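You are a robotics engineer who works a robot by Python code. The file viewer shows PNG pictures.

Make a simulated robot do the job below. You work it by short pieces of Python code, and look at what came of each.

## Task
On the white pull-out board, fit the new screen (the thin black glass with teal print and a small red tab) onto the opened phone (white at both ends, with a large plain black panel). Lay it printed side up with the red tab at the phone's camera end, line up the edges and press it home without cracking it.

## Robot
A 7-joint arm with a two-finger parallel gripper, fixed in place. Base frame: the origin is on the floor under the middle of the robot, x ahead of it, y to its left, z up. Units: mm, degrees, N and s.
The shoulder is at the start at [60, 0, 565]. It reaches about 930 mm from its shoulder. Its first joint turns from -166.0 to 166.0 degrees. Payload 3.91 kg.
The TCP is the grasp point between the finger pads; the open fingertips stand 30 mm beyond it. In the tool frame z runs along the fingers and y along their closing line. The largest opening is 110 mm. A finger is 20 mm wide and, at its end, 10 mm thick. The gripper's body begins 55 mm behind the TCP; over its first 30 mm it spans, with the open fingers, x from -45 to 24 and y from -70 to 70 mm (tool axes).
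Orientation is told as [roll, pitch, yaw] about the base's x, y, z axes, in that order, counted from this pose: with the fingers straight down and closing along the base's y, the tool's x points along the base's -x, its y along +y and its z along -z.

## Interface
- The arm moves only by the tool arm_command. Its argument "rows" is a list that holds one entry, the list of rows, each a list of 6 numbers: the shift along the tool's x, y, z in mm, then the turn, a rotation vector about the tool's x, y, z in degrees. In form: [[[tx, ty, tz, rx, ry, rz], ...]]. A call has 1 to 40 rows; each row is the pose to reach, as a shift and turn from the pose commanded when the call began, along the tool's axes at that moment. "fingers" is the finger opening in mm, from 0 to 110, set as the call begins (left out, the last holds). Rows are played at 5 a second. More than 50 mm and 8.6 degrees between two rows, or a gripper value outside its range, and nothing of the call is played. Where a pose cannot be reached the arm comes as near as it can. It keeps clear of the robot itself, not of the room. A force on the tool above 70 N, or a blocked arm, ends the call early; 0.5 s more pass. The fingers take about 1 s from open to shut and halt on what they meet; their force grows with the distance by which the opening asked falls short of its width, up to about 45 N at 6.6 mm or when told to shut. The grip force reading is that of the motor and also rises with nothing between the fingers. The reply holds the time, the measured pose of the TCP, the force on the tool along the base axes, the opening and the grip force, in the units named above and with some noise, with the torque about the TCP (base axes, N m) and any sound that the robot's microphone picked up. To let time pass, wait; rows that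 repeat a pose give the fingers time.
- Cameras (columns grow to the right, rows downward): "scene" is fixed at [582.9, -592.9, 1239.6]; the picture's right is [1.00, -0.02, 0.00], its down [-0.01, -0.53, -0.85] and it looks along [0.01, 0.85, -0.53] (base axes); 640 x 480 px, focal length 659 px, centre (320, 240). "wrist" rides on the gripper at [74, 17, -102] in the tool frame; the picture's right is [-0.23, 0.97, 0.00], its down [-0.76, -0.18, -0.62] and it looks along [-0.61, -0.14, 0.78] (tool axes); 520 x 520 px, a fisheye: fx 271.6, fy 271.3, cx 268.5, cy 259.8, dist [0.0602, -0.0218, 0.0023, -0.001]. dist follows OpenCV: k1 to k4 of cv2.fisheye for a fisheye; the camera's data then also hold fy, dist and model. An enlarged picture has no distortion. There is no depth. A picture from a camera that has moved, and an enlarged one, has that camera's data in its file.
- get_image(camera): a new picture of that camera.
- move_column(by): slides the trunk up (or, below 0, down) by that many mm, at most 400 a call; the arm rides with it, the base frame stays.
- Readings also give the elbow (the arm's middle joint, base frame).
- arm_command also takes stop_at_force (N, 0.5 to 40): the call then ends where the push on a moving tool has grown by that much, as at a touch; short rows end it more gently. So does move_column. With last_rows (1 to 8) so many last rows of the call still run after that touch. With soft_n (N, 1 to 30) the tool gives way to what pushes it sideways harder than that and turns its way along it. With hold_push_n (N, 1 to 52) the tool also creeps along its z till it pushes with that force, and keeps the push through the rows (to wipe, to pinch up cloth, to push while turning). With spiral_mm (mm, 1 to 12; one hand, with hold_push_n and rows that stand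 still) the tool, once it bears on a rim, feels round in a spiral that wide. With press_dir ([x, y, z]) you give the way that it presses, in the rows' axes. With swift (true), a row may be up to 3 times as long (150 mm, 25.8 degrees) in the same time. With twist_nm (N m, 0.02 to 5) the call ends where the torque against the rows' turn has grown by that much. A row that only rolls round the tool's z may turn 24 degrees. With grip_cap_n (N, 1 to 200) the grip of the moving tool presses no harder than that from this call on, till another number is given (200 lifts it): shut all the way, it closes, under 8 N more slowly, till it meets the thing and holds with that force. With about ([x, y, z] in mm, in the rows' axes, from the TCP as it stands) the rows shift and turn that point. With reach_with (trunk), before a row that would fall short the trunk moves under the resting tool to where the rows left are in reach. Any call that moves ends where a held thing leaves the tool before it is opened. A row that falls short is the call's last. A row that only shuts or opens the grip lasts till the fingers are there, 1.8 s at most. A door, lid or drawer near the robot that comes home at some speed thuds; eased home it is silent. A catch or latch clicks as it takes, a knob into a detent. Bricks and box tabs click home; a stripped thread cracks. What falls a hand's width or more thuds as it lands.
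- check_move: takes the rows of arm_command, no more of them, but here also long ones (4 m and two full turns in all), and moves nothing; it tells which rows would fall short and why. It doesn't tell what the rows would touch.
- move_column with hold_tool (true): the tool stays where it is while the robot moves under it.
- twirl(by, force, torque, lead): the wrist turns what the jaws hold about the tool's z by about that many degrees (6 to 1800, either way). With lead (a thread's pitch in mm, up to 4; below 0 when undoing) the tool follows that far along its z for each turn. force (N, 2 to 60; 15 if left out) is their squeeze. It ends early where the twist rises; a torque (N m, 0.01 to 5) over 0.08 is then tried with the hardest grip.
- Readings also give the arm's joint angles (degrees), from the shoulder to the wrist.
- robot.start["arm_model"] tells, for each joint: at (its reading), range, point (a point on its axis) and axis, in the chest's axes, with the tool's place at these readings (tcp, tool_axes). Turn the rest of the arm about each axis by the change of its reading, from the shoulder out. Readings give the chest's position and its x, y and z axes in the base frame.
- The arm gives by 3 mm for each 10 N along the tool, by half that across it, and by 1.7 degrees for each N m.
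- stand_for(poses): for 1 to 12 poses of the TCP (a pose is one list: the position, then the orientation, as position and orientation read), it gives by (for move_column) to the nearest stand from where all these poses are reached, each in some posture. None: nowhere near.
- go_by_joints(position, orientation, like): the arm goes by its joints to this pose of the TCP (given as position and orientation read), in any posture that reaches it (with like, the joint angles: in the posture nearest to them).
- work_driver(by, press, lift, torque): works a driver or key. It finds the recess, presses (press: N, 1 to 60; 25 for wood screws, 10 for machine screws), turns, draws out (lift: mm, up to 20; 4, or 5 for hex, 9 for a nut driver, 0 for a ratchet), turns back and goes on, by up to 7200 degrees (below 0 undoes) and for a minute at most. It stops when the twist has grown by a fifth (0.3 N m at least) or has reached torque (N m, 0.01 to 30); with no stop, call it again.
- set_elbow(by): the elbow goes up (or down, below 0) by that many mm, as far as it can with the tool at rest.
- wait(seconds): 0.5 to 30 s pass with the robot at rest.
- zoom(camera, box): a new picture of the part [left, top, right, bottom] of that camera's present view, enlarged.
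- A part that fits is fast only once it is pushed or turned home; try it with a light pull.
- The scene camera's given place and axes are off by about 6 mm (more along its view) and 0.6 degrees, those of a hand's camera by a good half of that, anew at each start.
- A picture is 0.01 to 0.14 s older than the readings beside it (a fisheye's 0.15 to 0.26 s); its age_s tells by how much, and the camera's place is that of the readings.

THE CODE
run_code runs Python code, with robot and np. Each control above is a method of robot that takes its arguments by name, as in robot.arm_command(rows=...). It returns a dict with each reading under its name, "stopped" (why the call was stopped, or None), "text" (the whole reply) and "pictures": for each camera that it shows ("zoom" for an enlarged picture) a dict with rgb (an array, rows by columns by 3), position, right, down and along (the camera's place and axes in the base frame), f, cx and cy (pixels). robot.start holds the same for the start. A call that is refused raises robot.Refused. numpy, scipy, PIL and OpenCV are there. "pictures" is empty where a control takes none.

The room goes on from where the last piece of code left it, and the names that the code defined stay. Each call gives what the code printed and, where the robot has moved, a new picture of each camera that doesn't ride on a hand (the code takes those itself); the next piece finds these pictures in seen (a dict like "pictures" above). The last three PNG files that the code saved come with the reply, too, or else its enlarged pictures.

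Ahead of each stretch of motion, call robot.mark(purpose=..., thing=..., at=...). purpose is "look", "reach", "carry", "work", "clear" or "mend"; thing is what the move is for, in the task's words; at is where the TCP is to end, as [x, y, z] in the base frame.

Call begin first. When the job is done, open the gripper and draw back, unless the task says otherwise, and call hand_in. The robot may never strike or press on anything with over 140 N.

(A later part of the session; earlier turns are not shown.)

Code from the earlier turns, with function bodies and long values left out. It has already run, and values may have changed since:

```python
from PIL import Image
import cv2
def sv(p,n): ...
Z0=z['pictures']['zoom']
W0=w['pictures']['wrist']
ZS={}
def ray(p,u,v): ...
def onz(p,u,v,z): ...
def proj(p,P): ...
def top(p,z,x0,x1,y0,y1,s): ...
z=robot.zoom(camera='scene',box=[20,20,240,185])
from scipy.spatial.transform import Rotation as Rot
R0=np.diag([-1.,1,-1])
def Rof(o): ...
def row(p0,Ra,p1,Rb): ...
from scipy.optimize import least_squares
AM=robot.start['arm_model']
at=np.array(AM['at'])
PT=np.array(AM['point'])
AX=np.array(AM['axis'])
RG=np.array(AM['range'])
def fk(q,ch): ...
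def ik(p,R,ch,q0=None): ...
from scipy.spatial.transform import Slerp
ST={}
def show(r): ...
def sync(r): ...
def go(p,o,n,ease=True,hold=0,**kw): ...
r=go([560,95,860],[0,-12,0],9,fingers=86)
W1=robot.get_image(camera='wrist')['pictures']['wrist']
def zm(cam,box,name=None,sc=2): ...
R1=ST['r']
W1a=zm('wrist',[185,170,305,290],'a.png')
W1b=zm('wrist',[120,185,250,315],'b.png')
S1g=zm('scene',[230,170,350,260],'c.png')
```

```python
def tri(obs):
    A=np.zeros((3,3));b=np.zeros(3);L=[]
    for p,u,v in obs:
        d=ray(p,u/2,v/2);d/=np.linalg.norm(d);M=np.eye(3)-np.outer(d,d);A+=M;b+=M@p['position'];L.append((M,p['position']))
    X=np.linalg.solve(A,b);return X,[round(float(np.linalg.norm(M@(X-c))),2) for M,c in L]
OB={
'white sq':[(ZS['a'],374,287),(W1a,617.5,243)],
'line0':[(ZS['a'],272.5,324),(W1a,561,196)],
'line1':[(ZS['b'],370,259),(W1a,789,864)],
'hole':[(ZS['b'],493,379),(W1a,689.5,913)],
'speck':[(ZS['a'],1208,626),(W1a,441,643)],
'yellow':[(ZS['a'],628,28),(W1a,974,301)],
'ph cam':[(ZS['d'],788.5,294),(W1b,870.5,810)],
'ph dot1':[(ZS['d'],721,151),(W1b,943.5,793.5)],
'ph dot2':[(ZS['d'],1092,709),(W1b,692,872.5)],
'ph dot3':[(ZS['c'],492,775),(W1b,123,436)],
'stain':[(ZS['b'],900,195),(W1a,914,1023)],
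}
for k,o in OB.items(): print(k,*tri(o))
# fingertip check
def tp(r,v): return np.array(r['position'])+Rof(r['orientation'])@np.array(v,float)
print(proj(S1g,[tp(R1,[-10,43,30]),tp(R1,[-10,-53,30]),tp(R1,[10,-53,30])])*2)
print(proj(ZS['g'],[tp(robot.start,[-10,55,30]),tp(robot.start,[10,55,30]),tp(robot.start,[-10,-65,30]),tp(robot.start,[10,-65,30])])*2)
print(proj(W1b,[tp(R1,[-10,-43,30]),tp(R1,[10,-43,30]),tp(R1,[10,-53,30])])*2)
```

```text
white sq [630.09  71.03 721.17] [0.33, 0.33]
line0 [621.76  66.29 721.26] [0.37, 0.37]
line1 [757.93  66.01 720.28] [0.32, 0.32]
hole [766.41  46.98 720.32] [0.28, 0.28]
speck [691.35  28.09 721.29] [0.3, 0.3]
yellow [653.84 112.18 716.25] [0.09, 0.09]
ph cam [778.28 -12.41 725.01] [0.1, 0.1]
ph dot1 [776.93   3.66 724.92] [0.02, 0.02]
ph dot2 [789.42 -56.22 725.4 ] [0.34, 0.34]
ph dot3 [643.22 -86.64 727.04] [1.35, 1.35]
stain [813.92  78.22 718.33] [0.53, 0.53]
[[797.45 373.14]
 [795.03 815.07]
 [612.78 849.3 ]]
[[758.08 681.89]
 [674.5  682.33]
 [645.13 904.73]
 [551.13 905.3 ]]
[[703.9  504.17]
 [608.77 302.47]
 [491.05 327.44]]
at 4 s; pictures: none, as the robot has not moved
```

```python
for i in range(4):
    p=robot.get_image(camera='wrist')['pictures']['wrist'];print(p['position'],np.array2string(p['along'],precision=4))
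W1c=zm('wrist',[300,165,420,285])
robot.mark(purpose='reach',thing='new screen',at=[650,52,805])
R2=go([650,52,805],[0,0,0],6)
W2=robot.get_image(camera='wrist')['pictures']['wrist']
Image.fromarray(W2['rgb']).resize((1040,1040),Image.LANCZOS).save('a.png')
for i in range(4):
    p=robot.get_image(camera='wrist')['pictures']['wrist'];print(p['position'],np.array2string(p['along'],precision=4))
```

```text
[467.  109.3 946.8] [ 0.7569 -0.1363 -0.6392]
[467.  109.3 946.8] [ 0.7569 -0.1363 -0.6392]
[467.  109.3 946.8] [ 0.7569 -0.1363 -0.6392]
[467.  109.3 946.8] [ 0.7569 -0.1363 -0.6392]
t 6.2 p [648.2, 50.3, 806.8] o [0.4, 0.0, 0.1] F [-0.5, 0.7, -1.0] M [0.02, 0.02, -0.02] gap 86.0 grip 0.0 stop None
    joint angles: [-5.5, 37.0, -2.1, 42.4, 1.7, 100.4, 4.0]
    joints allow a turn about the tool's z of: [180.0, -190.0]
    trunk travel left (down, up): [-190.0, 0.0]
[575.4  65.8 908.1] [ 0.6091 -0.1337 -0.7818]
[575.4  65.8 908.1] [ 0.6091 -0.1337 -0.7818]
[575.4  65.8 908.1] [ 0.6091 -0.1337 -0.7818]
[575.4  65.8 908.1] [ 0.6091 -0.1337 -0.7818]
at 6 s; pictures: scene, a.png
```

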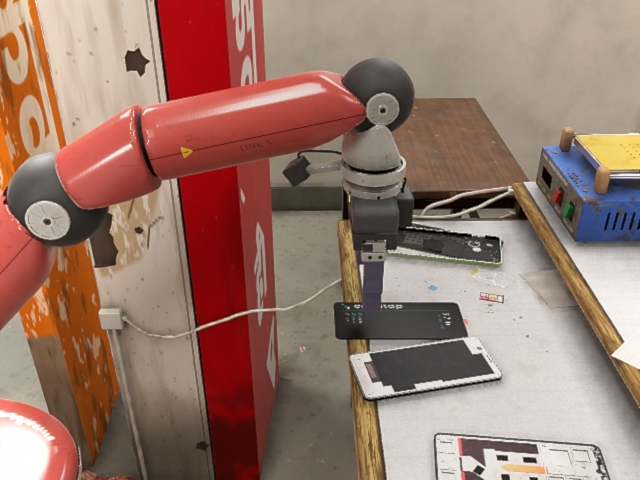

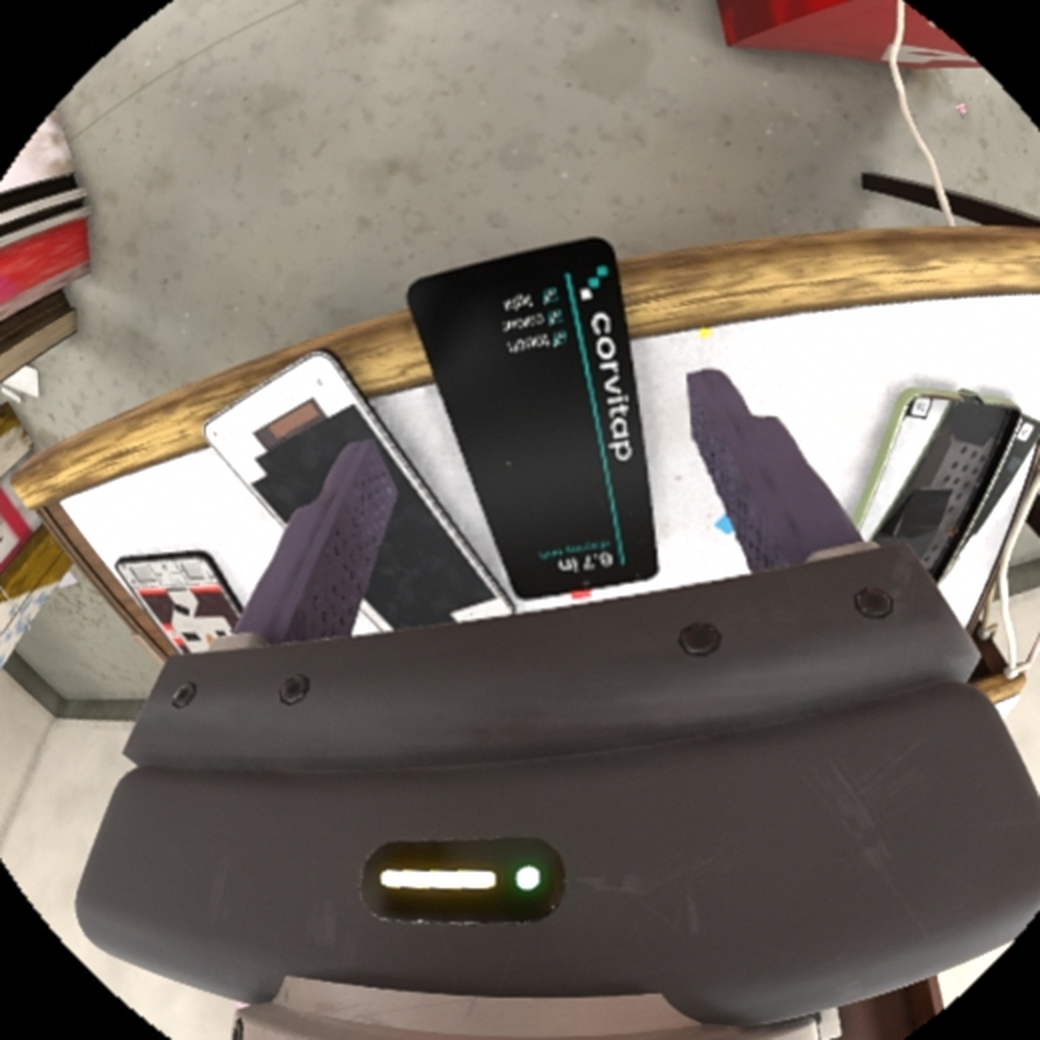

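```python
W2a=zm('wrist',[195,105,325,235],'a.png')
W2b=zm('wrist',[220,195,350,325],'b.png')
W2c=zm('wrist',[90,160,220,290],'c.png')
W2d=zm('wrist',[310,150,410,250])
S2g=zm('scene',[320,235,440,325])
```

```text
at 6 s; pictures: a.png, b.png, c.png
```

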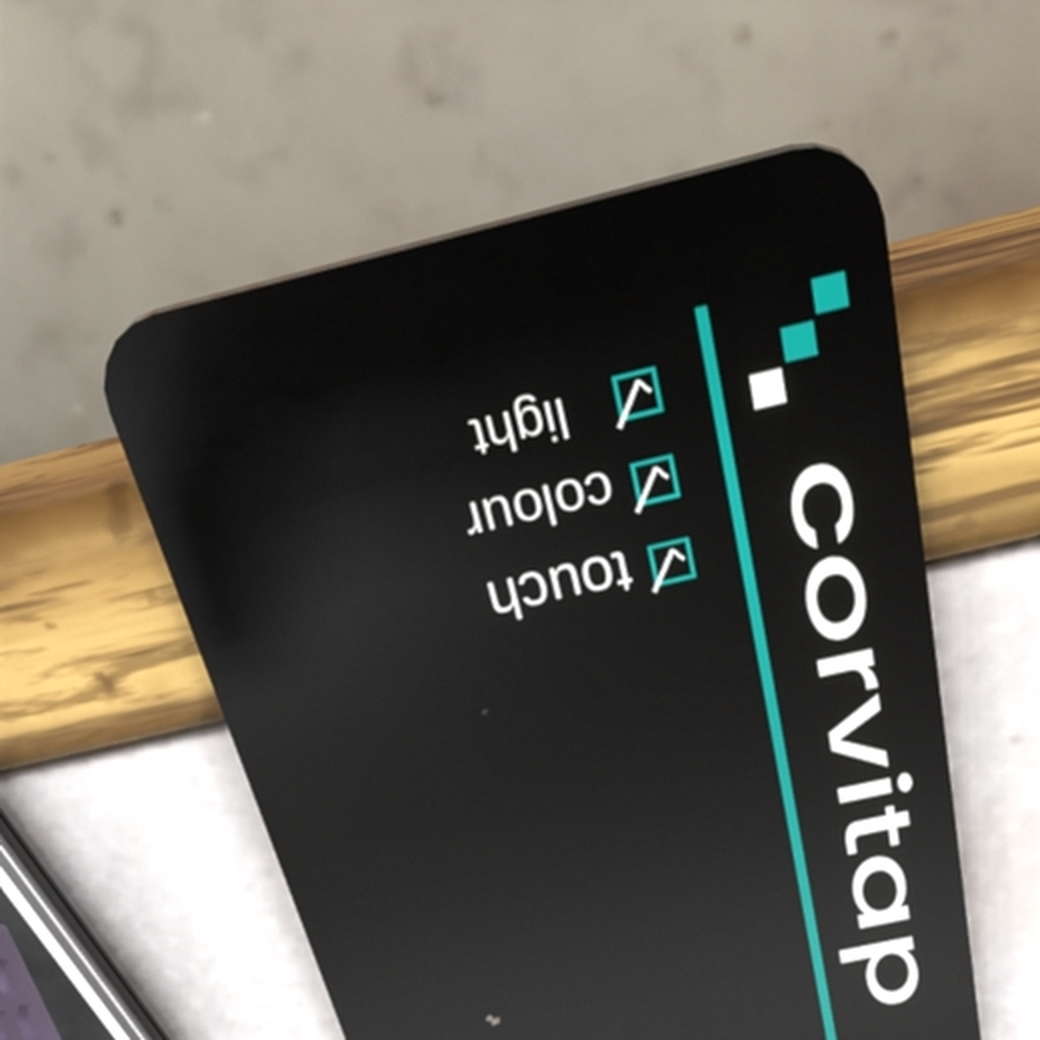

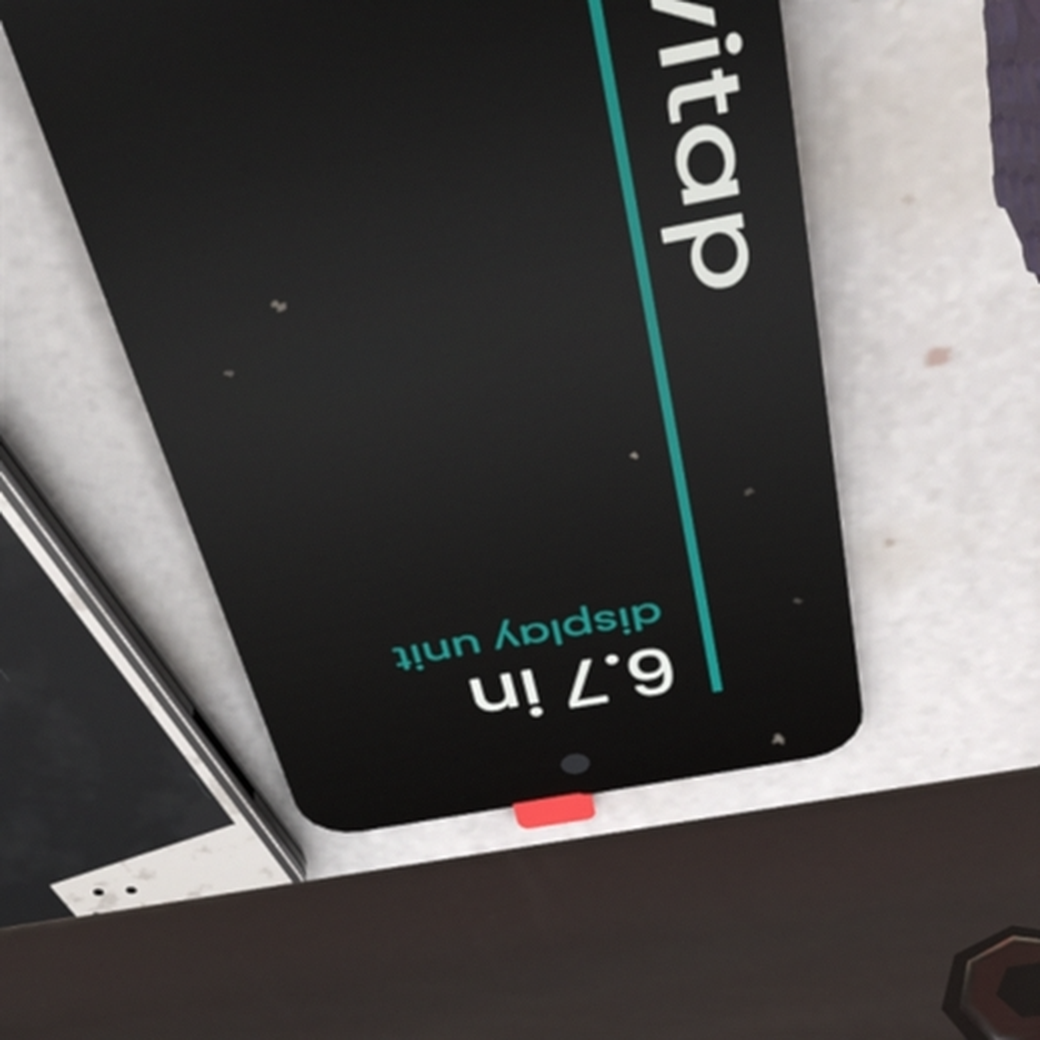

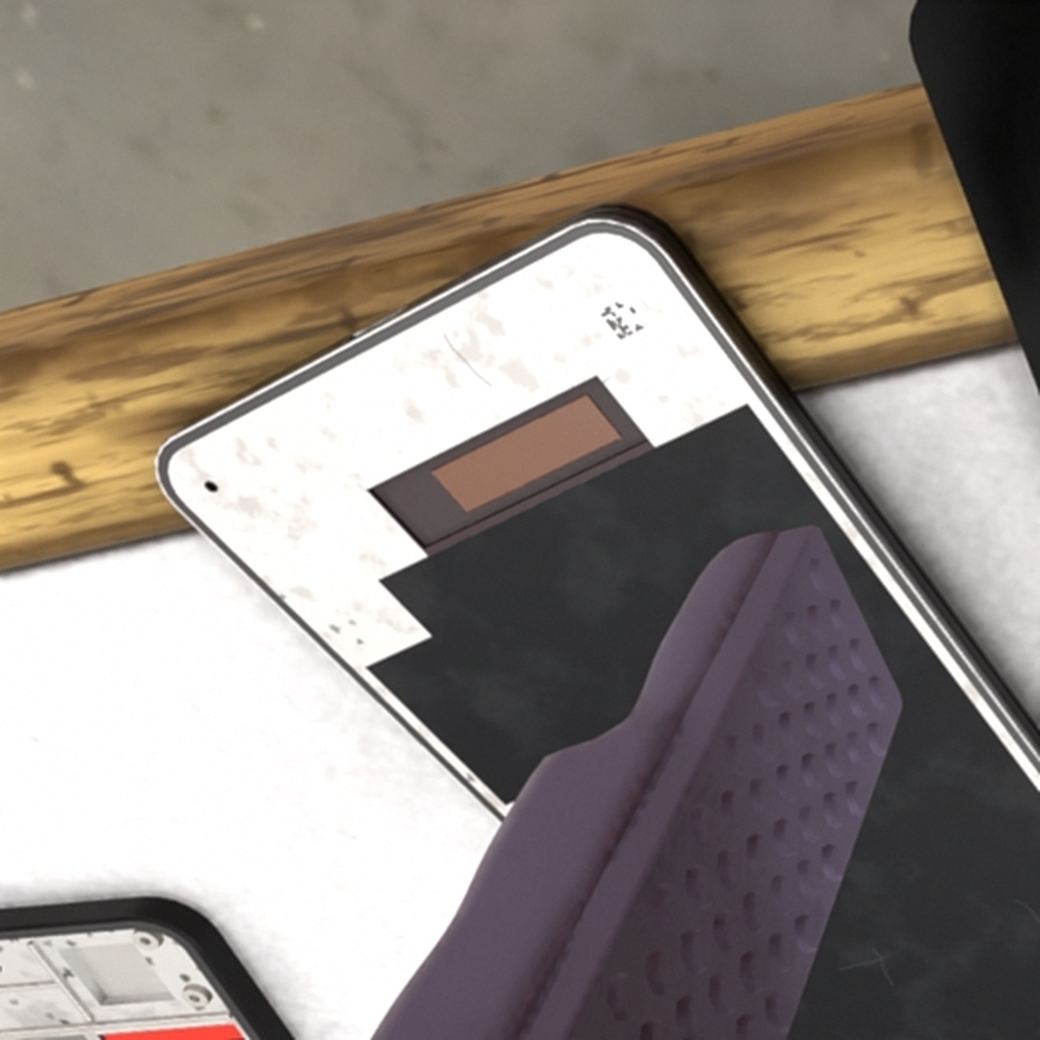

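```python
def sv2(p,n,sc=2):
    h,w=p['rgb'].shape[:2];Image.fromarray(p['rgb']).resize((w*sc,h*sc),Image.LANCZOS).save(n)
sv2(W2d,'d.png');sv2(S2g,'e.png')
W2e=zm('wrist',[150,200,230,280],'f.png')
```

```text
at 6 s; pictures: d.png, e.png, f.png
```

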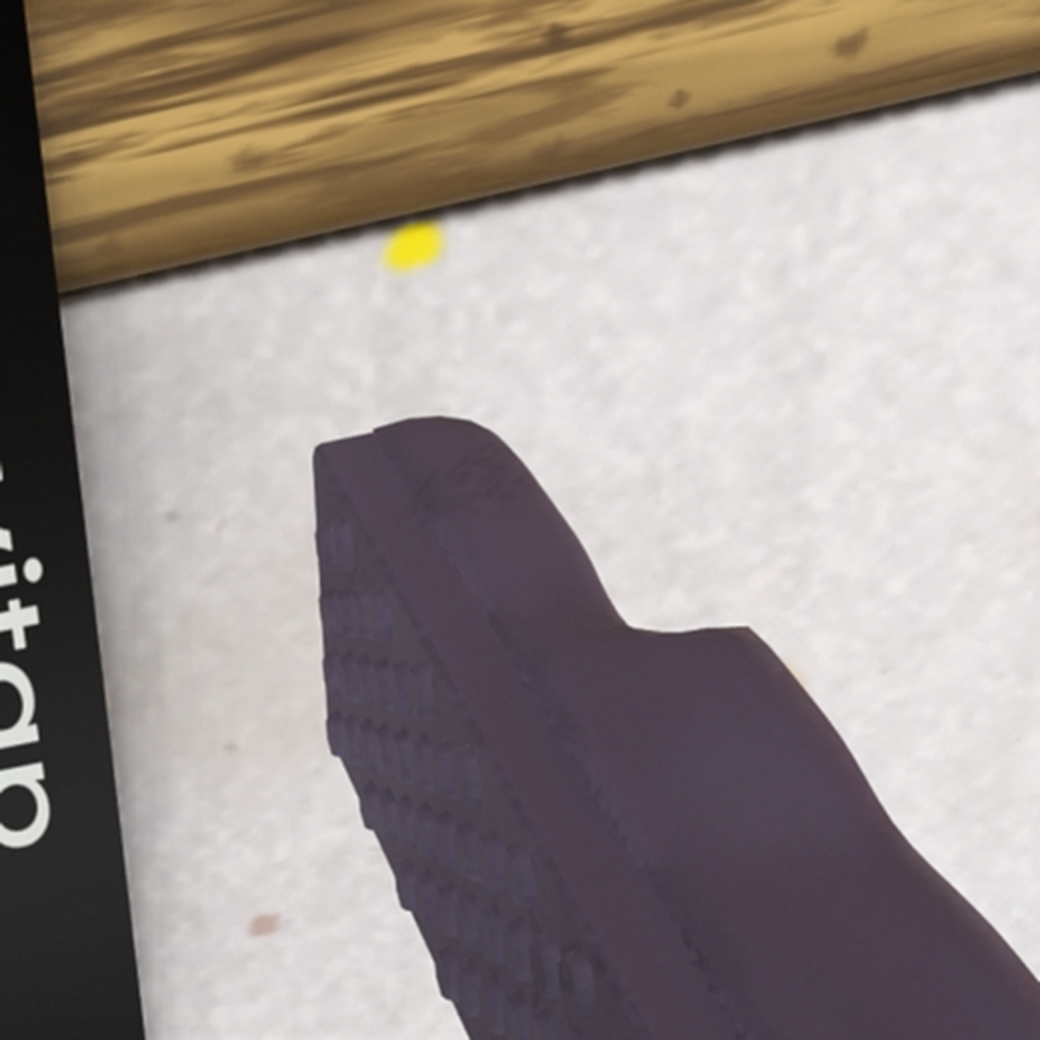

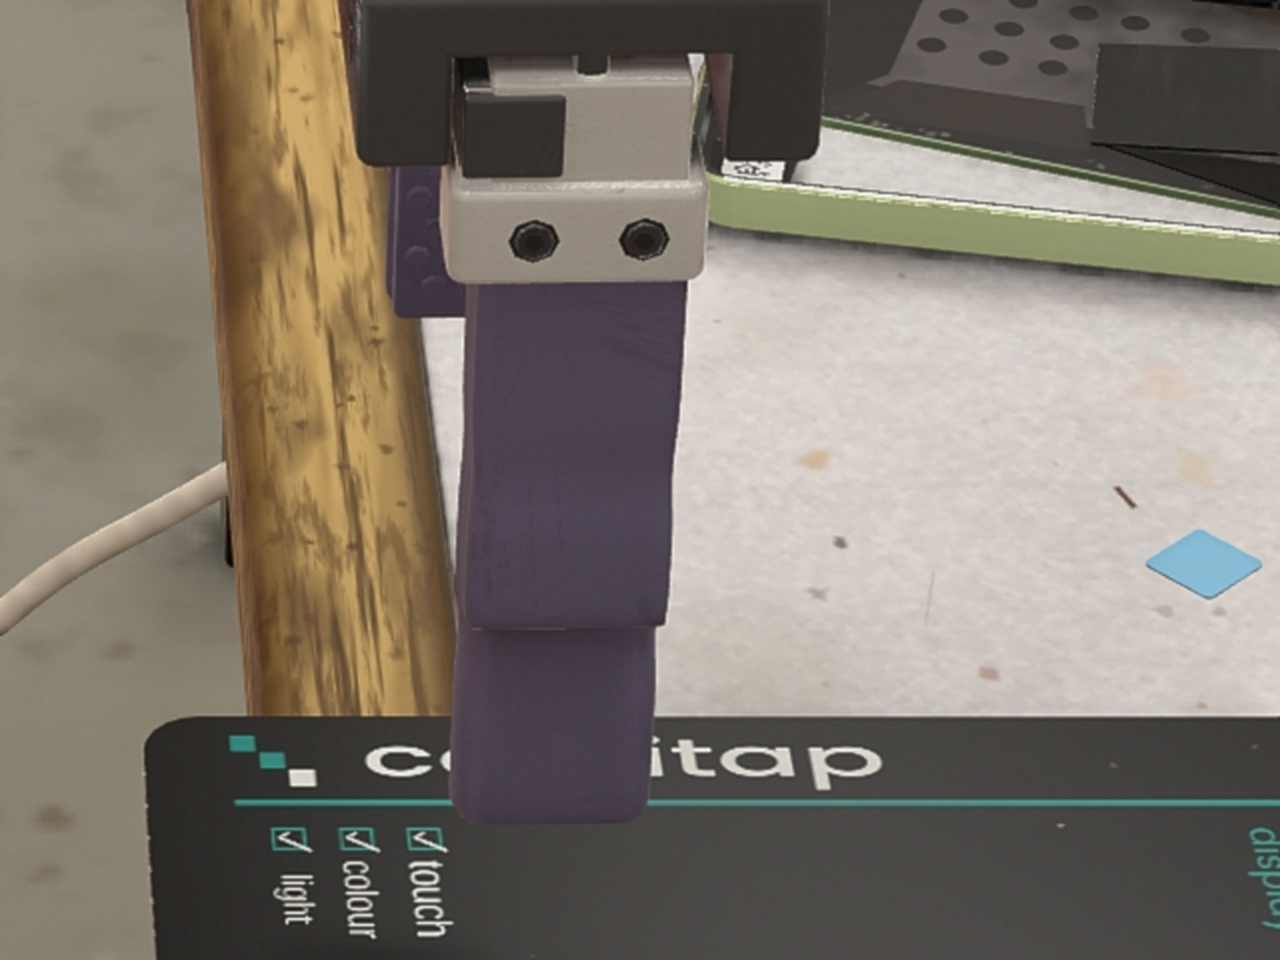

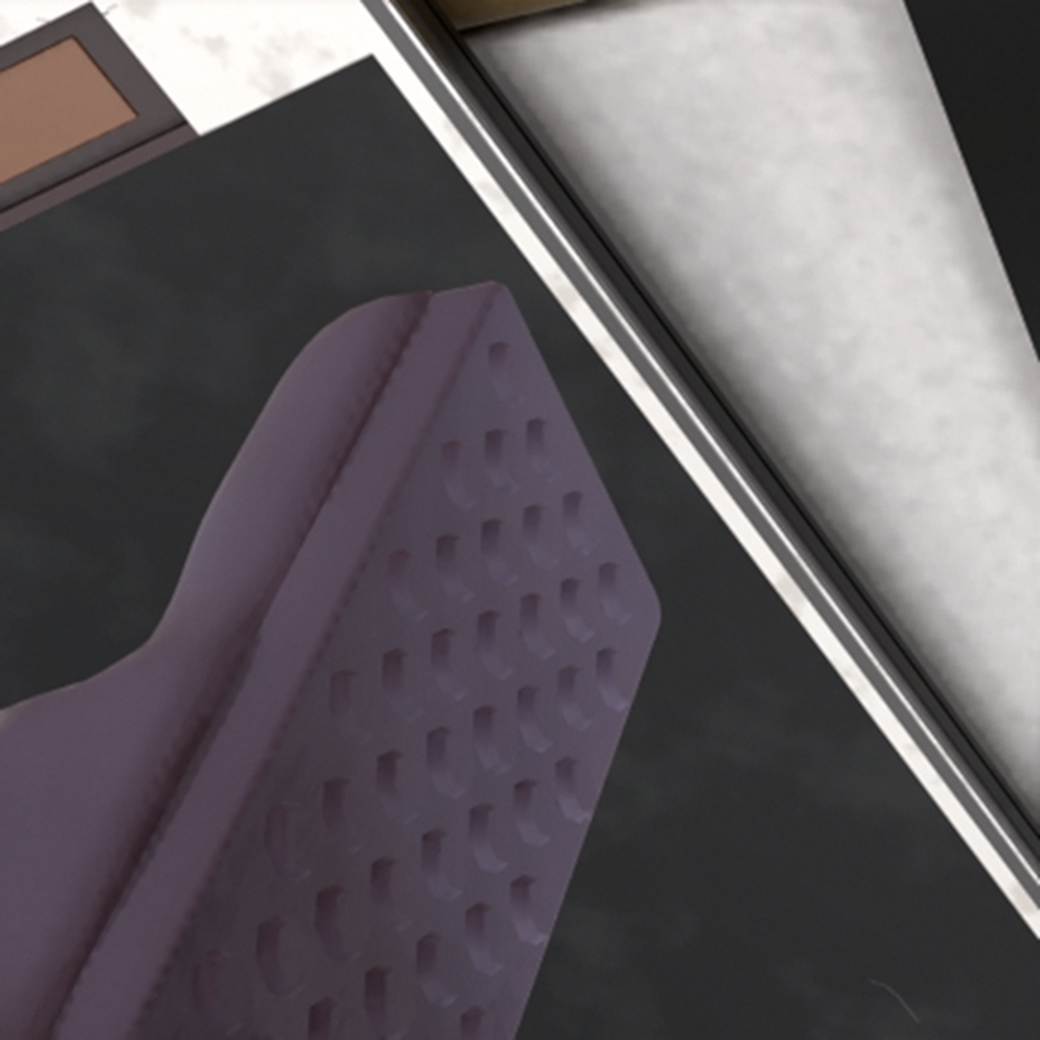

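```python
POSE={0:robot.start,1:R1,2:R2}
for p in (W1,W1a,W1b,W1c):p['k']=1
for p in (W2,W2a,W2b,W2c,W2d,W2e):p['k']=2
W0['k']=0
OB={
'white sq':[(ZS['a'],374,287),(W1a,617.5,243),(W2a,767.5,389)],
'teal1':[(ZS['a'],283.5,235),(W1a,658.5,184),(W2a,830.5,292.5)],
'line0':[(ZS['a'],272.5,324),(W1a,561,196),(W2a,701,306.5)],
'line1':[(ZS['b'],370,259),(W1a,789,864),(W2b,717,691)],
'hole':[(ZS['b'],493,379),(W1a,689.5,913),(W2b,575.5,764)],
'speck':[(ZS['a'],1208,626),(W1a,441,643),(W2a,492.5,1020),(W2b,278.5,305.5)],
'speck2':[(ZS['b'],458,220),(W1a,839,891),(W2b,778.5,739)],
'speck3':[(ZS['a'],718,553),(W1a,417,447),(W2a,484.5,712)],
'speck4':[(S2g,1061,825.5),(W1a,711,723),(W2b,634,455)],
'yellow':[(ZS['a'],628,28),(W1a,974,301),(W2d,414,246)],
'pink':[(S2g,989,674),(W1a,928,651.5),(W2b,937.5,356),(W2d,264,924.5)],
'ph cam':[(ZS['d'],788.5,294),(W1b,870.5,810),(W1a,376.5,1028)],
'ph dot1':[(ZS['d'],721,151),(W1b,943.5,793.5),(W1a,463.5,1009.5)],
'ph dot2':[(ZS['d'],1092,709),(W1b,692,872.5)],
'ph dot3':[(ZS['c'],492,775),(W1b,123,436),(W2c,211,486.5)],
'ph dot4':[(ZS['d'],700,297.5),(W1a,361,1009.5),(W2b,131.5,890)],
'ph dot5':[(ZS['d'],704,336.5),(W1a,338,1012),(W2b,98.5,892)],
'ph c1':[(ZS['c'],480,193),(W2c,748,404),(W2e,373,54)],
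'ph c2':[(ZS['c'],689,664),(W1b,252,488),(W2c,379,580)],
'ph c3':[(ZS['c'],847,747),(W1b,244,543),(W2c,366,667)],
'ph c4':[(ZS['c'],407,318),(W1b,417,362),(W2c,597.5,376)],
'ph c5':[(ZS['d'],531,151),(W1a,435,964),(W2b,235,824)],
'stain':[(ZS['b'],900,195),(W1a,914,1023)],
}
# tool observations: (pic,pose,name,u,v)
TO=[(W2e,2,'Ln',503,279),(W2e,2,'Lf',666,607),(W2d,2,'Rn',312,445),(W2d,2,'Rf',328,738),
(ZS['g'],0,'Rn',673,702),(ZS['g'],0,'Rf',759,702),(S1g,1,'Rf',813,400),(S2g,2,'Rn',396,317),
(ZS['g'],0,'s1',500.5,587),(ZS['g'],0,'s2',555,586.5),(S1g,1,'s1',497,261),(S1g,1,'s2',603,240),(S2g,2,'s1',534,241),(S2g,2,'s2',644,240)]
def camR(p): return np.stack([p['right'],p['down'],p['along']],1)
Rtc=Rot.from_matrix([Rof(POSE[p['k']]['orientation']).T@camR(p) for p in (W0,W1,W2)]).mean().as_matrix()
tt=[Rof(POSE[p['k']]['orientation']).T@(p['position']-POSE[p['k']]['position']) for p in (W0,W1,W2)];print(tt);ttc=np.mean(tt,0)
rv=lambda v:Rot.from_rotvec(v,degrees=True).as_matrix()
def unpack(x):
    ks=sorted(POSE);n=len(ks)
    return dict(s=x[:6],w=x[6:12],g=x[12:18],P={k:x[18+6*i:24+6*i] for i,k in enumerate(ks)},X=dict(zip(OB,x[18+6*n:].reshape(-1,3))))
def tpose(B,k):
    d=B['P'].get(k,np.zeros(6));return np.array(POSE[k]['position'])+d[:3],rv(d[3:])@Rof(POSE[k]['orientation'])
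def cor(p,B):
    q=dict(p)
    if 'k' in p:
        t,R=tpose(B,p['k']);q['position']=t+R@(ttc+B['w'][:3]);M=R@Rtc@rv(B['w'][3:])
    else:
        M0=camR(p);q['position']=p['position']+M0@B['s'][:3];M=M0@rv(B['s'][3:])
    q['right'],q['down'],q['along']=M.T;return q
def toolpt(n,g,gap):
    w,dy,dz,a,b,c=g;h=gap/2
    return np.array({'Ln':[w,-h-dy,30+dz],'Lf':[-w,-h-dy,30+dz],'Rn':[w,h+dy,30+dz],'Rf':[-w,h+dy,30+dz],'s1':[a,-h-b,c],'s2':[-a,-h-b,c]}[n])
def res(x,vb=False):
    B=unpack(x);out=[];C={}
    def cc(p):
        if id(p) not in C:C[id(p)]=cor(p,B)
        return C[id(p)]
    for k,o in OB.items():
        e=np.array([proj(cc(p),B['X'][k])*2-[u,v] for p,u,v in o]);out+=list(e.ravel()/(3 if k in('stain','yellow') else 1))
        if vb:print(k,B['X'][k],np.abs(e).max().round(1))
    for p,k,n,u,v in TO:
        t,R=tpose(B,k);e=proj(cc(p),t+R@toolpt(n,B['g'],POSE[k]['finger_gap']))*2-[u,v];out+=list(e/(1 if n[0]=='s' else 3))
        if vb:print(k,n,e)
    out+=list(B['s']/[5,5,9,.5,.5,.5])+list(B['w']/[3,3,3,.35,.35,.35])+list((B['g']-[9.6,.3,0,5,15,-45])/[.5,.4,.3,3,10,10])
    for k in B['P']:out+=list(B['P'][k]/[.3,.3,.3,.08,.08,.08])
    return np.array(out)
def ba(vb=True):
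    x0=np.r_[np.zeros(12),[9.6,.3,0,5,15,-45],np.zeros(6*len(POSE)),np.concatenate([tri(o)[0] for o in OB.values()])]
    s=least_squares(res,x0,loss='soft_l1',f_scale=2,x_scale='jac');res(s.x,vb);B=unpack(s.x);print('cost',s.cost,B['s'],B['w'],B['g'],B['P']);return B
B=ba()
```

```text
[array([  76.08,   15.82, -101.6 ]), array([  73.52,   16.95, -101.9 ]), array([  72.77,   16.33, -101.19])]
white sq [627.14  73.5  725.53] 0.2
teal1 [620.36  80.25 725.64] 0.4
line0 [618.95  68.88 725.62] 0.5
line1 [753.28  68.84 723.11] 0.1
hole [761.71  50.17 722.88] 0.5
speck [687.65  31.66 724.4 ] 0.3
speck2 [763.23  75.23 722.83] 0.5
speck3 [651.42  40.38 725.11] 0.1
speck4 [715.51  64.5  723.78] 0.3
yellow [650.36 113.6  721.02] 0.5
pink [712.03  98.19 720.91] 0.6
ph cam [773.6   -8.18 726.79] 0.9
ph dot1 [772.26   7.7  726.81] 0.7
ph dot2 [784.78 -51.23 726.64] 0.7
ph dot3 [640.65 -81.01 729.1 ] 0.8
ph dot4 [767.08  -8.6  726.95] 1.1
ph dot5 [766.48 -12.75 726.93] 0.3
ph c1 [645.14 -16.46 728.92] 0.5
ph c2 [656.45 -69.51 728.77] 0.9
ph c3 [667.4  -78.25 728.63] 1.0
ph c4 [638.27 -31.06 729.06] 1.3
ph c5 [758.17   7.59 727.12] 1.4
stain [808.7   80.89 720.75] 0.4
2 Ln [ 1.32 -1.69]
2 Lf [-1.08  4.26]
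2 Rn [0.1  0.58]
2 Rf [ 0.04 -2.57]
0 Rn [0.83 0.07]
0 Rf [-3.67 -0.7 ]
1 Rf [0.64 0.33]
2 Rn [1.81 0.72]
0 s1 [ 0.26 -0.16]
0 s2 [ 0.23 -0.15]
1 s1 [-0.19  0.29]
1 s2 [-0.19 -0.07]
2 s1 [0.03 0.29]
2 s2 [-0.04 -0.29]
cost 18.615723965913034 [-3.37  3.76  8.79  0.53  0.06  0.26] [-2.99  1.42  2.07  0.22 -0.02 -0.13] [  9.67   0.29   0.02   5.42  15.27 -47.59] {0: array([-0.13, -0.1 , -0.13,  0.01, -0.02, -0.03]), 1: array([0.24, 0.33, 0.11, 0.02, 0.05, 0.06]), 2: array([-0.08, -0.2 ,  0.04, -0.02,  0.01, -0.04])}
at 6 s; pictures: none, as the robot has not moved
```

```python
ttc=np.array([74.,17,-102])
def campose(p,gap):
    R=camR(p)@Rtc.T;R=Rot.from_matrix(R).as_matrix()
    return dict(position=p['position']-R@ttc,orientation=Rot.from_matrix(R@R0.T).as_euler('xyz',degrees=True),finger_gap=gap)
POSE={0:campose(W0,110),1:campose(W1,86),2:campose(W2,86)};print(POSE)
B=ba()
SK=['white sq','teal1','line0','line1','hole','speck','speck2','speck3','speck4'];PK=[k for k in OB if k.startswith('ph')]
def plane(keys):
    X=np.array([B['X'][k] for k in keys]);A=np.c_[X[:,0]-700,X[:,1],np.ones(len(X))];c=np.linalg.lstsq(A,X[:,2],rcond=None)[0];print(np.degrees(c[:2]),c[2],(A@c-X[:,2]).round(2));return c
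cs=plane(SK);cp=plane(PK)
def topp(p,c,x0,x1,y0,y1,s):
    X,Y=np.meshgrid(np.arange(x0,x1,1/s)+.5/s,np.arange(y1,y0,-1/s)-.5/s)
    uv=proj(cor(p,B),np.stack([X,Y,c[0]*(X-700)+c[1]*Y+c[2]],-1)).astype(np.float32)-0.5
    return cv2.remap(p['rgb'],uv[...,0],uv[...,1],cv2.INTER_CUBIC)
Image.fromarray(topp(Z0,cs,600,800,0,100,6)).save('a.png')
Image.fromarray(topp(Z0,cp,600,800,-100,30,6)).save('b.png')
Image.fromarray(topp(W1a,cs,600,800,-30,100,6)).save('c.png')
```

```text
{0: {'position': array([348.27, 212.53, 901.76]), 'orientation': array([-0.06,  0.12, -0.05]), 'finger_gap': 110}, 1: {'position': array([560.54,  92.83, 862.26]), 'orientation': array([  0.33, -11.96,  -0.04]), 'finger_gap': 86}, 2: {'position': array([649.53,  49.66, 806.05]), 'orientation': array([ 0.41, -0.06,  0.09]), 'finger_gap': 86}}
white sq [628.63  73.05 724.18] 0.1
teal1 [621.76  79.85 724.27] 0.3
line0 [620.36  68.37 724.24] 0.6
line1 [756.18  68.62 722.21] 0.1
hole [764.75  49.77 722.02] 0.5
speck [689.89  30.91 723.28] 0.3
speck2 [766.23  75.09 721.96] 0.6
speck3 [653.24  39.65 723.86] 0.1
speck4 [717.99  64.15 722.74] 0.3
yellow [652.04 113.61 719.68] 0.5
pink [714.42  98.19 719.8 ] 0.5
ph cam [776.88  -9.17 726.04] 1.0
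ph dot1 [775.49   6.88 726.05] 0.6
ph dot2 [788.28 -52.66 725.96] 0.6
ph dot3 [642.61 -83.   727.88] 0.9
ph dot4 [770.28  -9.62 726.19] 1.1
ph dot5 [769.69 -13.81 726.16] 0.3
ph c1 [647.   -17.78 727.7 ] 0.6
ph c2 [658.55 -71.36 727.61] 0.8
ph c3 [669.65 -80.17 727.51] 0.9
ph c4 [640.09 -32.55 727.82] 1.4
ph c5 [761.24   6.73 726.32] 1.4
stain [812.2   80.91 720.01] 0.3
2 Ln [ 1.36 -2.93]
2 Lf [-1.05  2.96]
2 Rn [0.32 1.79]
2 Rf [-0.56 -1.63]
0 Rn [ 0.94 -0.01]
0 Rf [-3.44 -0.38]
1 Rf [-0.    0.45]
2 Rn [1.24 0.06]
0 s1 [ 0.04 -0.06]
0 s2 [0.11 0.22]
1 s1 [-0.1 -0.1]
1 s2 [-0.04 -0.04]
2 s1 [0.07 0.15]
2 s2 [-0.03 -0.07]
cost 16.59024734100897 [-2.83  3.6   0.09  0.48  0.08  0.01] [-1.7   0.78  1.62  0.    0.09 -0.16] [  9.77   0.64  -0.02   5.47  16.12 -48.56] {0: array([ 0.02,  0.02,  0.05, -0.01, -0.01, -0.01]), 1: array([ 0.02,  0.12, -0.22,  0.07,  0.  ,  0.05]), 2: array([-0.03, -0.13,  0.17, -0.07,  0.01, -0.  ])}
[-0.9  -0.12] 723.1760533849443 [-0.02 -0.02  0.05 -0.06  0.03 -0.01  0.02 -0.02  0.02]
[-0.72 -0.06] 727.0329196126797 [ 0.04  0.03  0.02 -0.03 -0.03  0.01  0.02  0.02 -0.01  0.01 -0.06]
at 6 s; pictures: a.png, b.png, c.png
```

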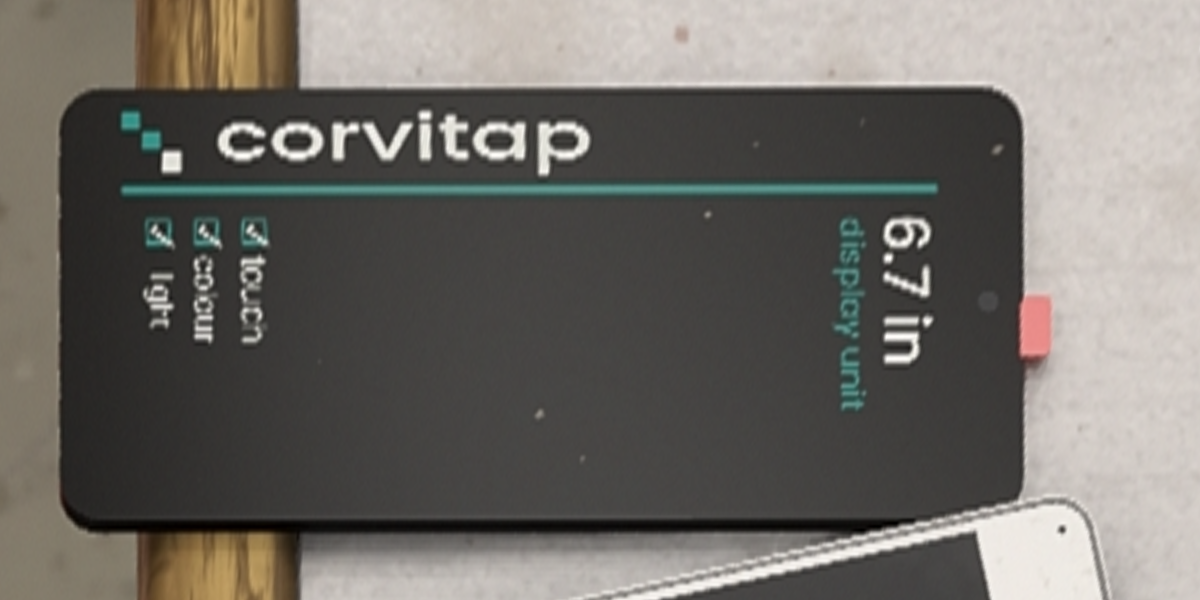

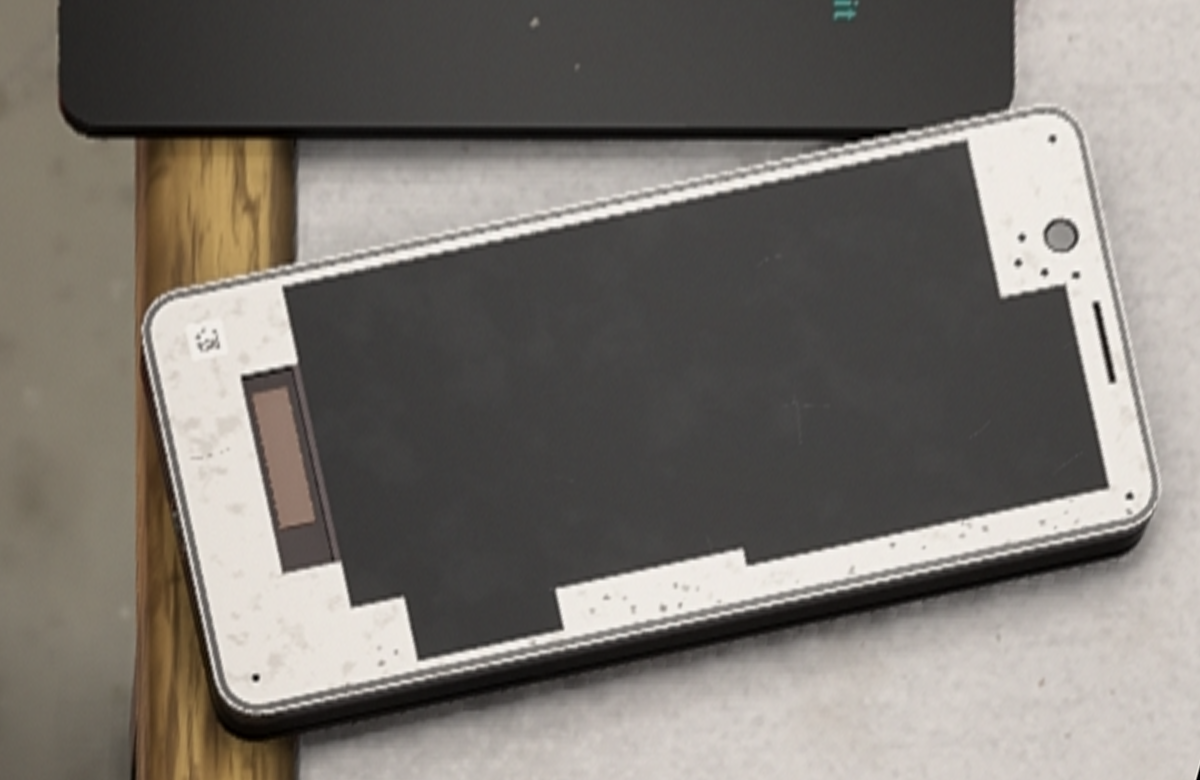

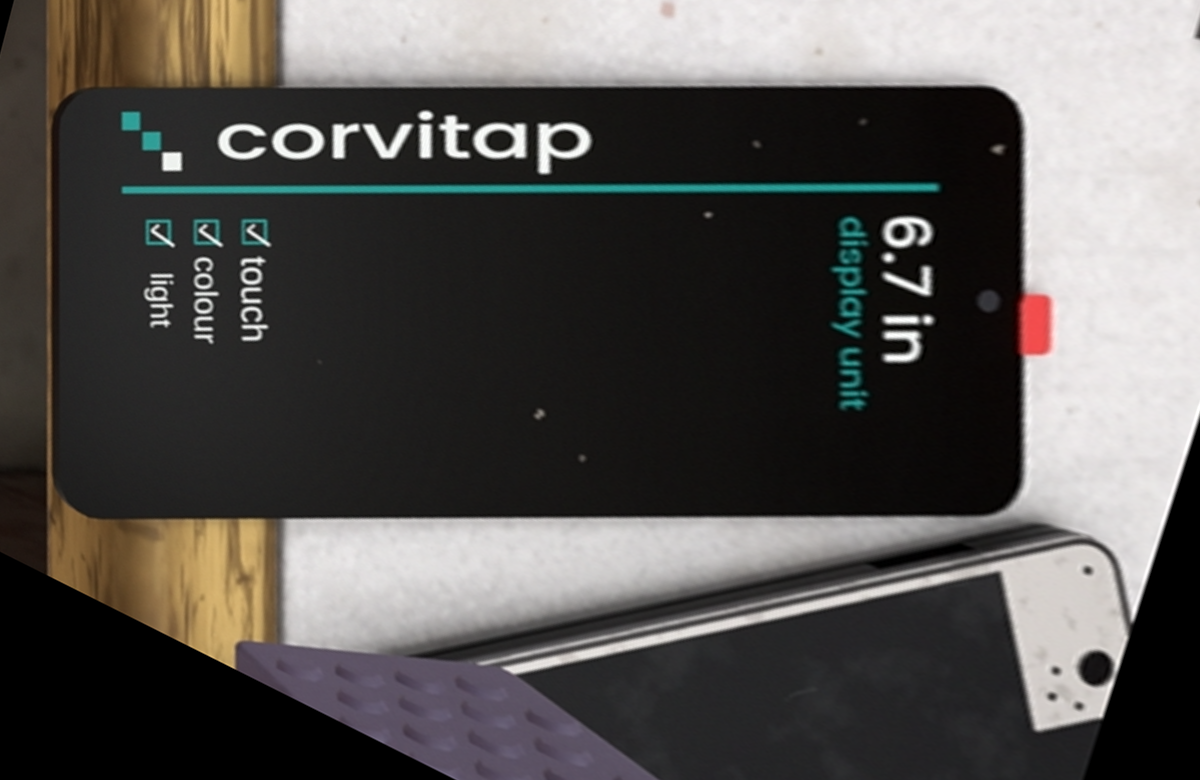

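```python
import matplotlib;matplotlib.use('Agg')
import matplotlib.pyplot as plt
from scipy.ndimage import map_coordinates
def frame(c,x,y,yaw):
    n=np.array([-c[0],-c[1],1]);n/=np.linalg.norm(n)
    a=np.array([np.cos(np.radians(yaw)),np.sin(np.radians(yaw)),0]);a[2]=c[0]*a[0]+c[1]*a[1];a/=np.linalg.norm(a)
    return np.array([x,y,c[0]*(x-700)+c[1]*y+c[2]]),np.stack([a,np.cross(n,a),n],1)
def samp(p,F,U,V,h=0):
    P=F[0]+np.stack([U,V,np.zeros_like(U)+h],-1)@F[1].T
    uv=proj(cor(p,B),P)-0.5
    return map_coordinates(p['rgb'].mean(2),[uv[...,1],uv[...,0]],order=3,cval=np.nan)
def prof(p,F,axis,c,rng,w=3,h=0):
    s=np.arange(c-w,c+w,.05);t=np.linspace(*rng,60);S,T=np.meshgrid(s,t)
    return s,np.nanmean(samp(p,F,*((S,T) if axis==0 else (T,S)),h),0)
FS=frame(cs,690.2,49.6,0.12);FP=frame(cp,708.3,-38.2,12.2)
fig,ax=plt.subplots(4,2,figsize=(14,13))
def pl(a,F,axis,c,L):
    for n,p,r in L:a.plot(*prof(p,F,axis,c,r),label=n+str(r))
    a.legend();a.grid()
pl(ax[0,0],FS,0,-80,[('a',ZS['a'],(-25,25)),('W2a',W2a,(-25,25))])
pl(ax[1,0],FS,0,80,[('b',ZS['b'],(5,25)),('b',ZS['b'],(-28,-14)),('W2b',W2b,(5,25))])
pl(ax[2,0],FS,1,36,[('a',ZS['a'],(-35,0)),('b',ZS['b'],(40,70)),('W2b',W2b,(0,30)),('W2a',W2a,(-35,-10))])
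pl(ax[3,0],FS,1,-36,[('a',ZS['a'],(-35,0)),('W2b',W2b,(10,40)),('W2a',W2a,(-35,-10))])
pl(ax[0,1],FP,0,-80,[('c',ZS['c'],(-28,-10)),('c',ZS['c'],(10,28)),('W2c',W2c,(10,28))])
pl(ax[1,1],FP,0,80,[('d',ZS['d'],(-28,-10)),('d',ZS['d'],(10,28)),('W1b',W1b,(-25,25))])
pl(ax[2,1],FP,1,36,[('c',ZS['c'],(-50,-20)),('d',ZS['d'],(25,40)),('W2e',W2e,(-45,-10))])
pl(ax[3,1],FP,1,-36,[('c',ZS['c'],(-70,-50)),('d',ZS['d'],(40,70)),('W2c',W2c,(-60,-45))])
plt.tight_layout();plt.savefig('a.png',dpi=90)
```

```text
Traceback (most recent call last):
  File "code14", line 1, in <module>
    import matplotlib;matplotlib.use('Agg')
    ^^^^^^^^^^^^^^^^^
ModuleNotFoundError: No module named 'matplotlib'
at 6 s; pictures: none, as the robot has not moved
```

```python
from scipy.ndimage import map_coordinates
def frame(c,x,y,yaw):
    n=np.array([-c[0],-c[1],1]);n/=np.linalg.norm(n)
    a=np.array([np.cos(np.radians(yaw)),np.sin(np.radians(yaw)),0]);a[2]=c[0]*a[0]+c[1]*a[1];a/=np.linalg.norm(a)
    return np.array([x,y,c[0]*(x-700)+c[1]*y+c[2]]),np.stack([a,np.cross(n,a),n],1)
def patch(p,F,u,v,w=8,s=20,h=0,L=80.25,Wd=35.8):
    U,V=np.meshgrid(u-w+(np.arange(2*w*s)+.5)/s,v+w-(np.arange(2*w*s)+.5)/s)
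    P=F[0]+np.stack([U,V,np.zeros_like(U)+h],-1)@F[1].T
    uv=(proj(cor(p,B),P)-0.5).astype(np.float32)
    im=cv2.remap(p['rgb'],uv[...,0],uv[...,1],cv2.INTER_CUBIC)
    im=(255*(im/255.)**0.7).astype(np.uint8)
    m=((np.abs(np.abs(U)-L)<.51/s)&((V*s//4)%2==0))|((np.abs(np.abs(V)-Wd)<.51/s)&((U*s//4)%2==0))
    im[m]=[255,0,0];return im
FS=frame(cs,690.25,49.55,0.12);FP=frame(cp,708.3,-38.2,12.2)
def corners(F,pl,pr,**k):
    return np.hstack([patch(pl,F,-74,30,**k),patch(pl,F,-74,-30,**k),patch(pr,F,74,30,**k),patch(pr,F,74,-30,**k)])
Image.fromarray(np.vstack([corners(FS,ZS['a'],ZS['b']),corners(FS,W2a,W2b),corners(FP,ZS['c'],ZS['d']),corners(FP,W2c,W1b)])).save('a.png')
```

```text
at 6 s; pictures: a.png
```

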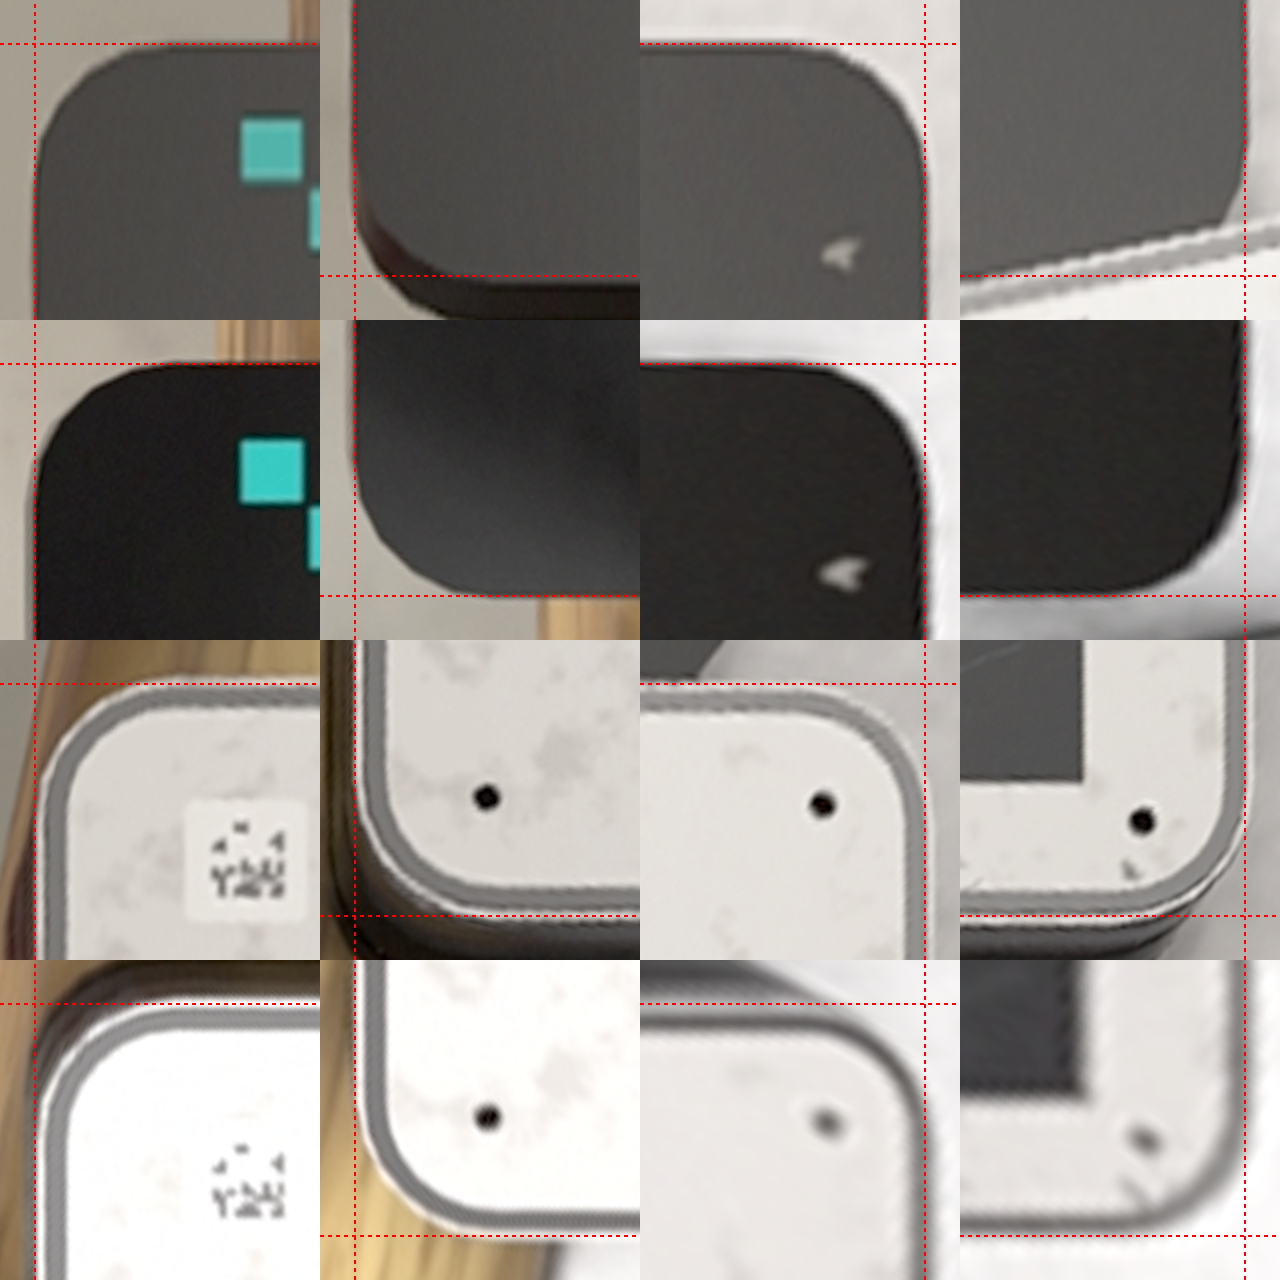

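```python
FP=frame(cp,708.55,-38.15,12.12);FS=frame(cs,690.3,49.55,0.12)
ST['p'],ST['R']=tpose(B,2)
print(robot.check_move(rows=[[row(ST['p'],ST['R'],p,Rof(o)) for p,o in [([675.3,49.55,751],[0,0,0]),([675.3,50,770],[0,0,0]),([693.9,-41.3,768],[0,0,12.1]),([693.9,-41.3,755],[0,0,12.1])]]])['text'])
robot.mark(purpose='reach',thing='new screen',at=[675.3,49.55,751])
R3=go([675.3,49.55,761],[0,0,0.12],6)
def snap(k,gap):
    p=robot.get_image(camera='wrist')['pictures']['wrist'];p['k']=k;POSE[k]=campose(p,gap);print(POSE[k]);return p
def zw(k,box,name=None):
    p=zm('wrist',box,name);p['k']=k;return p
W3=snap(3,86)
W3a=zw(3,[190,35,370,215],'a.png')
W3b=zw(3,[190,160,370,340],'b.png')
S3g=zm('scene',[330,265,450,355],'c.png')
```

```text
every row is in reach
t 7.9 p [675.2, 50.7, 761.8] o [-0.2, 0.0, 0.1] F [0.1, -0.4, 0.4] M [-0.04, 0.0, 0.02] gap 86.0 grip 0.1 stop None
    joint angles: [-5.5, 41.2, -2.2, 42.2, 1.3, 96.5, 3.9]
    joints allow a turn about the tool's z of: [180.0, -190.0]
    trunk travel left (down, up): [-190.0, 0.0]
{'position': array([674.29,  50.55, 761.21]), 'orientation': array([-0.21,  0.19,  0.09]), 'finger_gap': 86}
at 8 s; pictures: scene, a.png, b.png, c.png
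```

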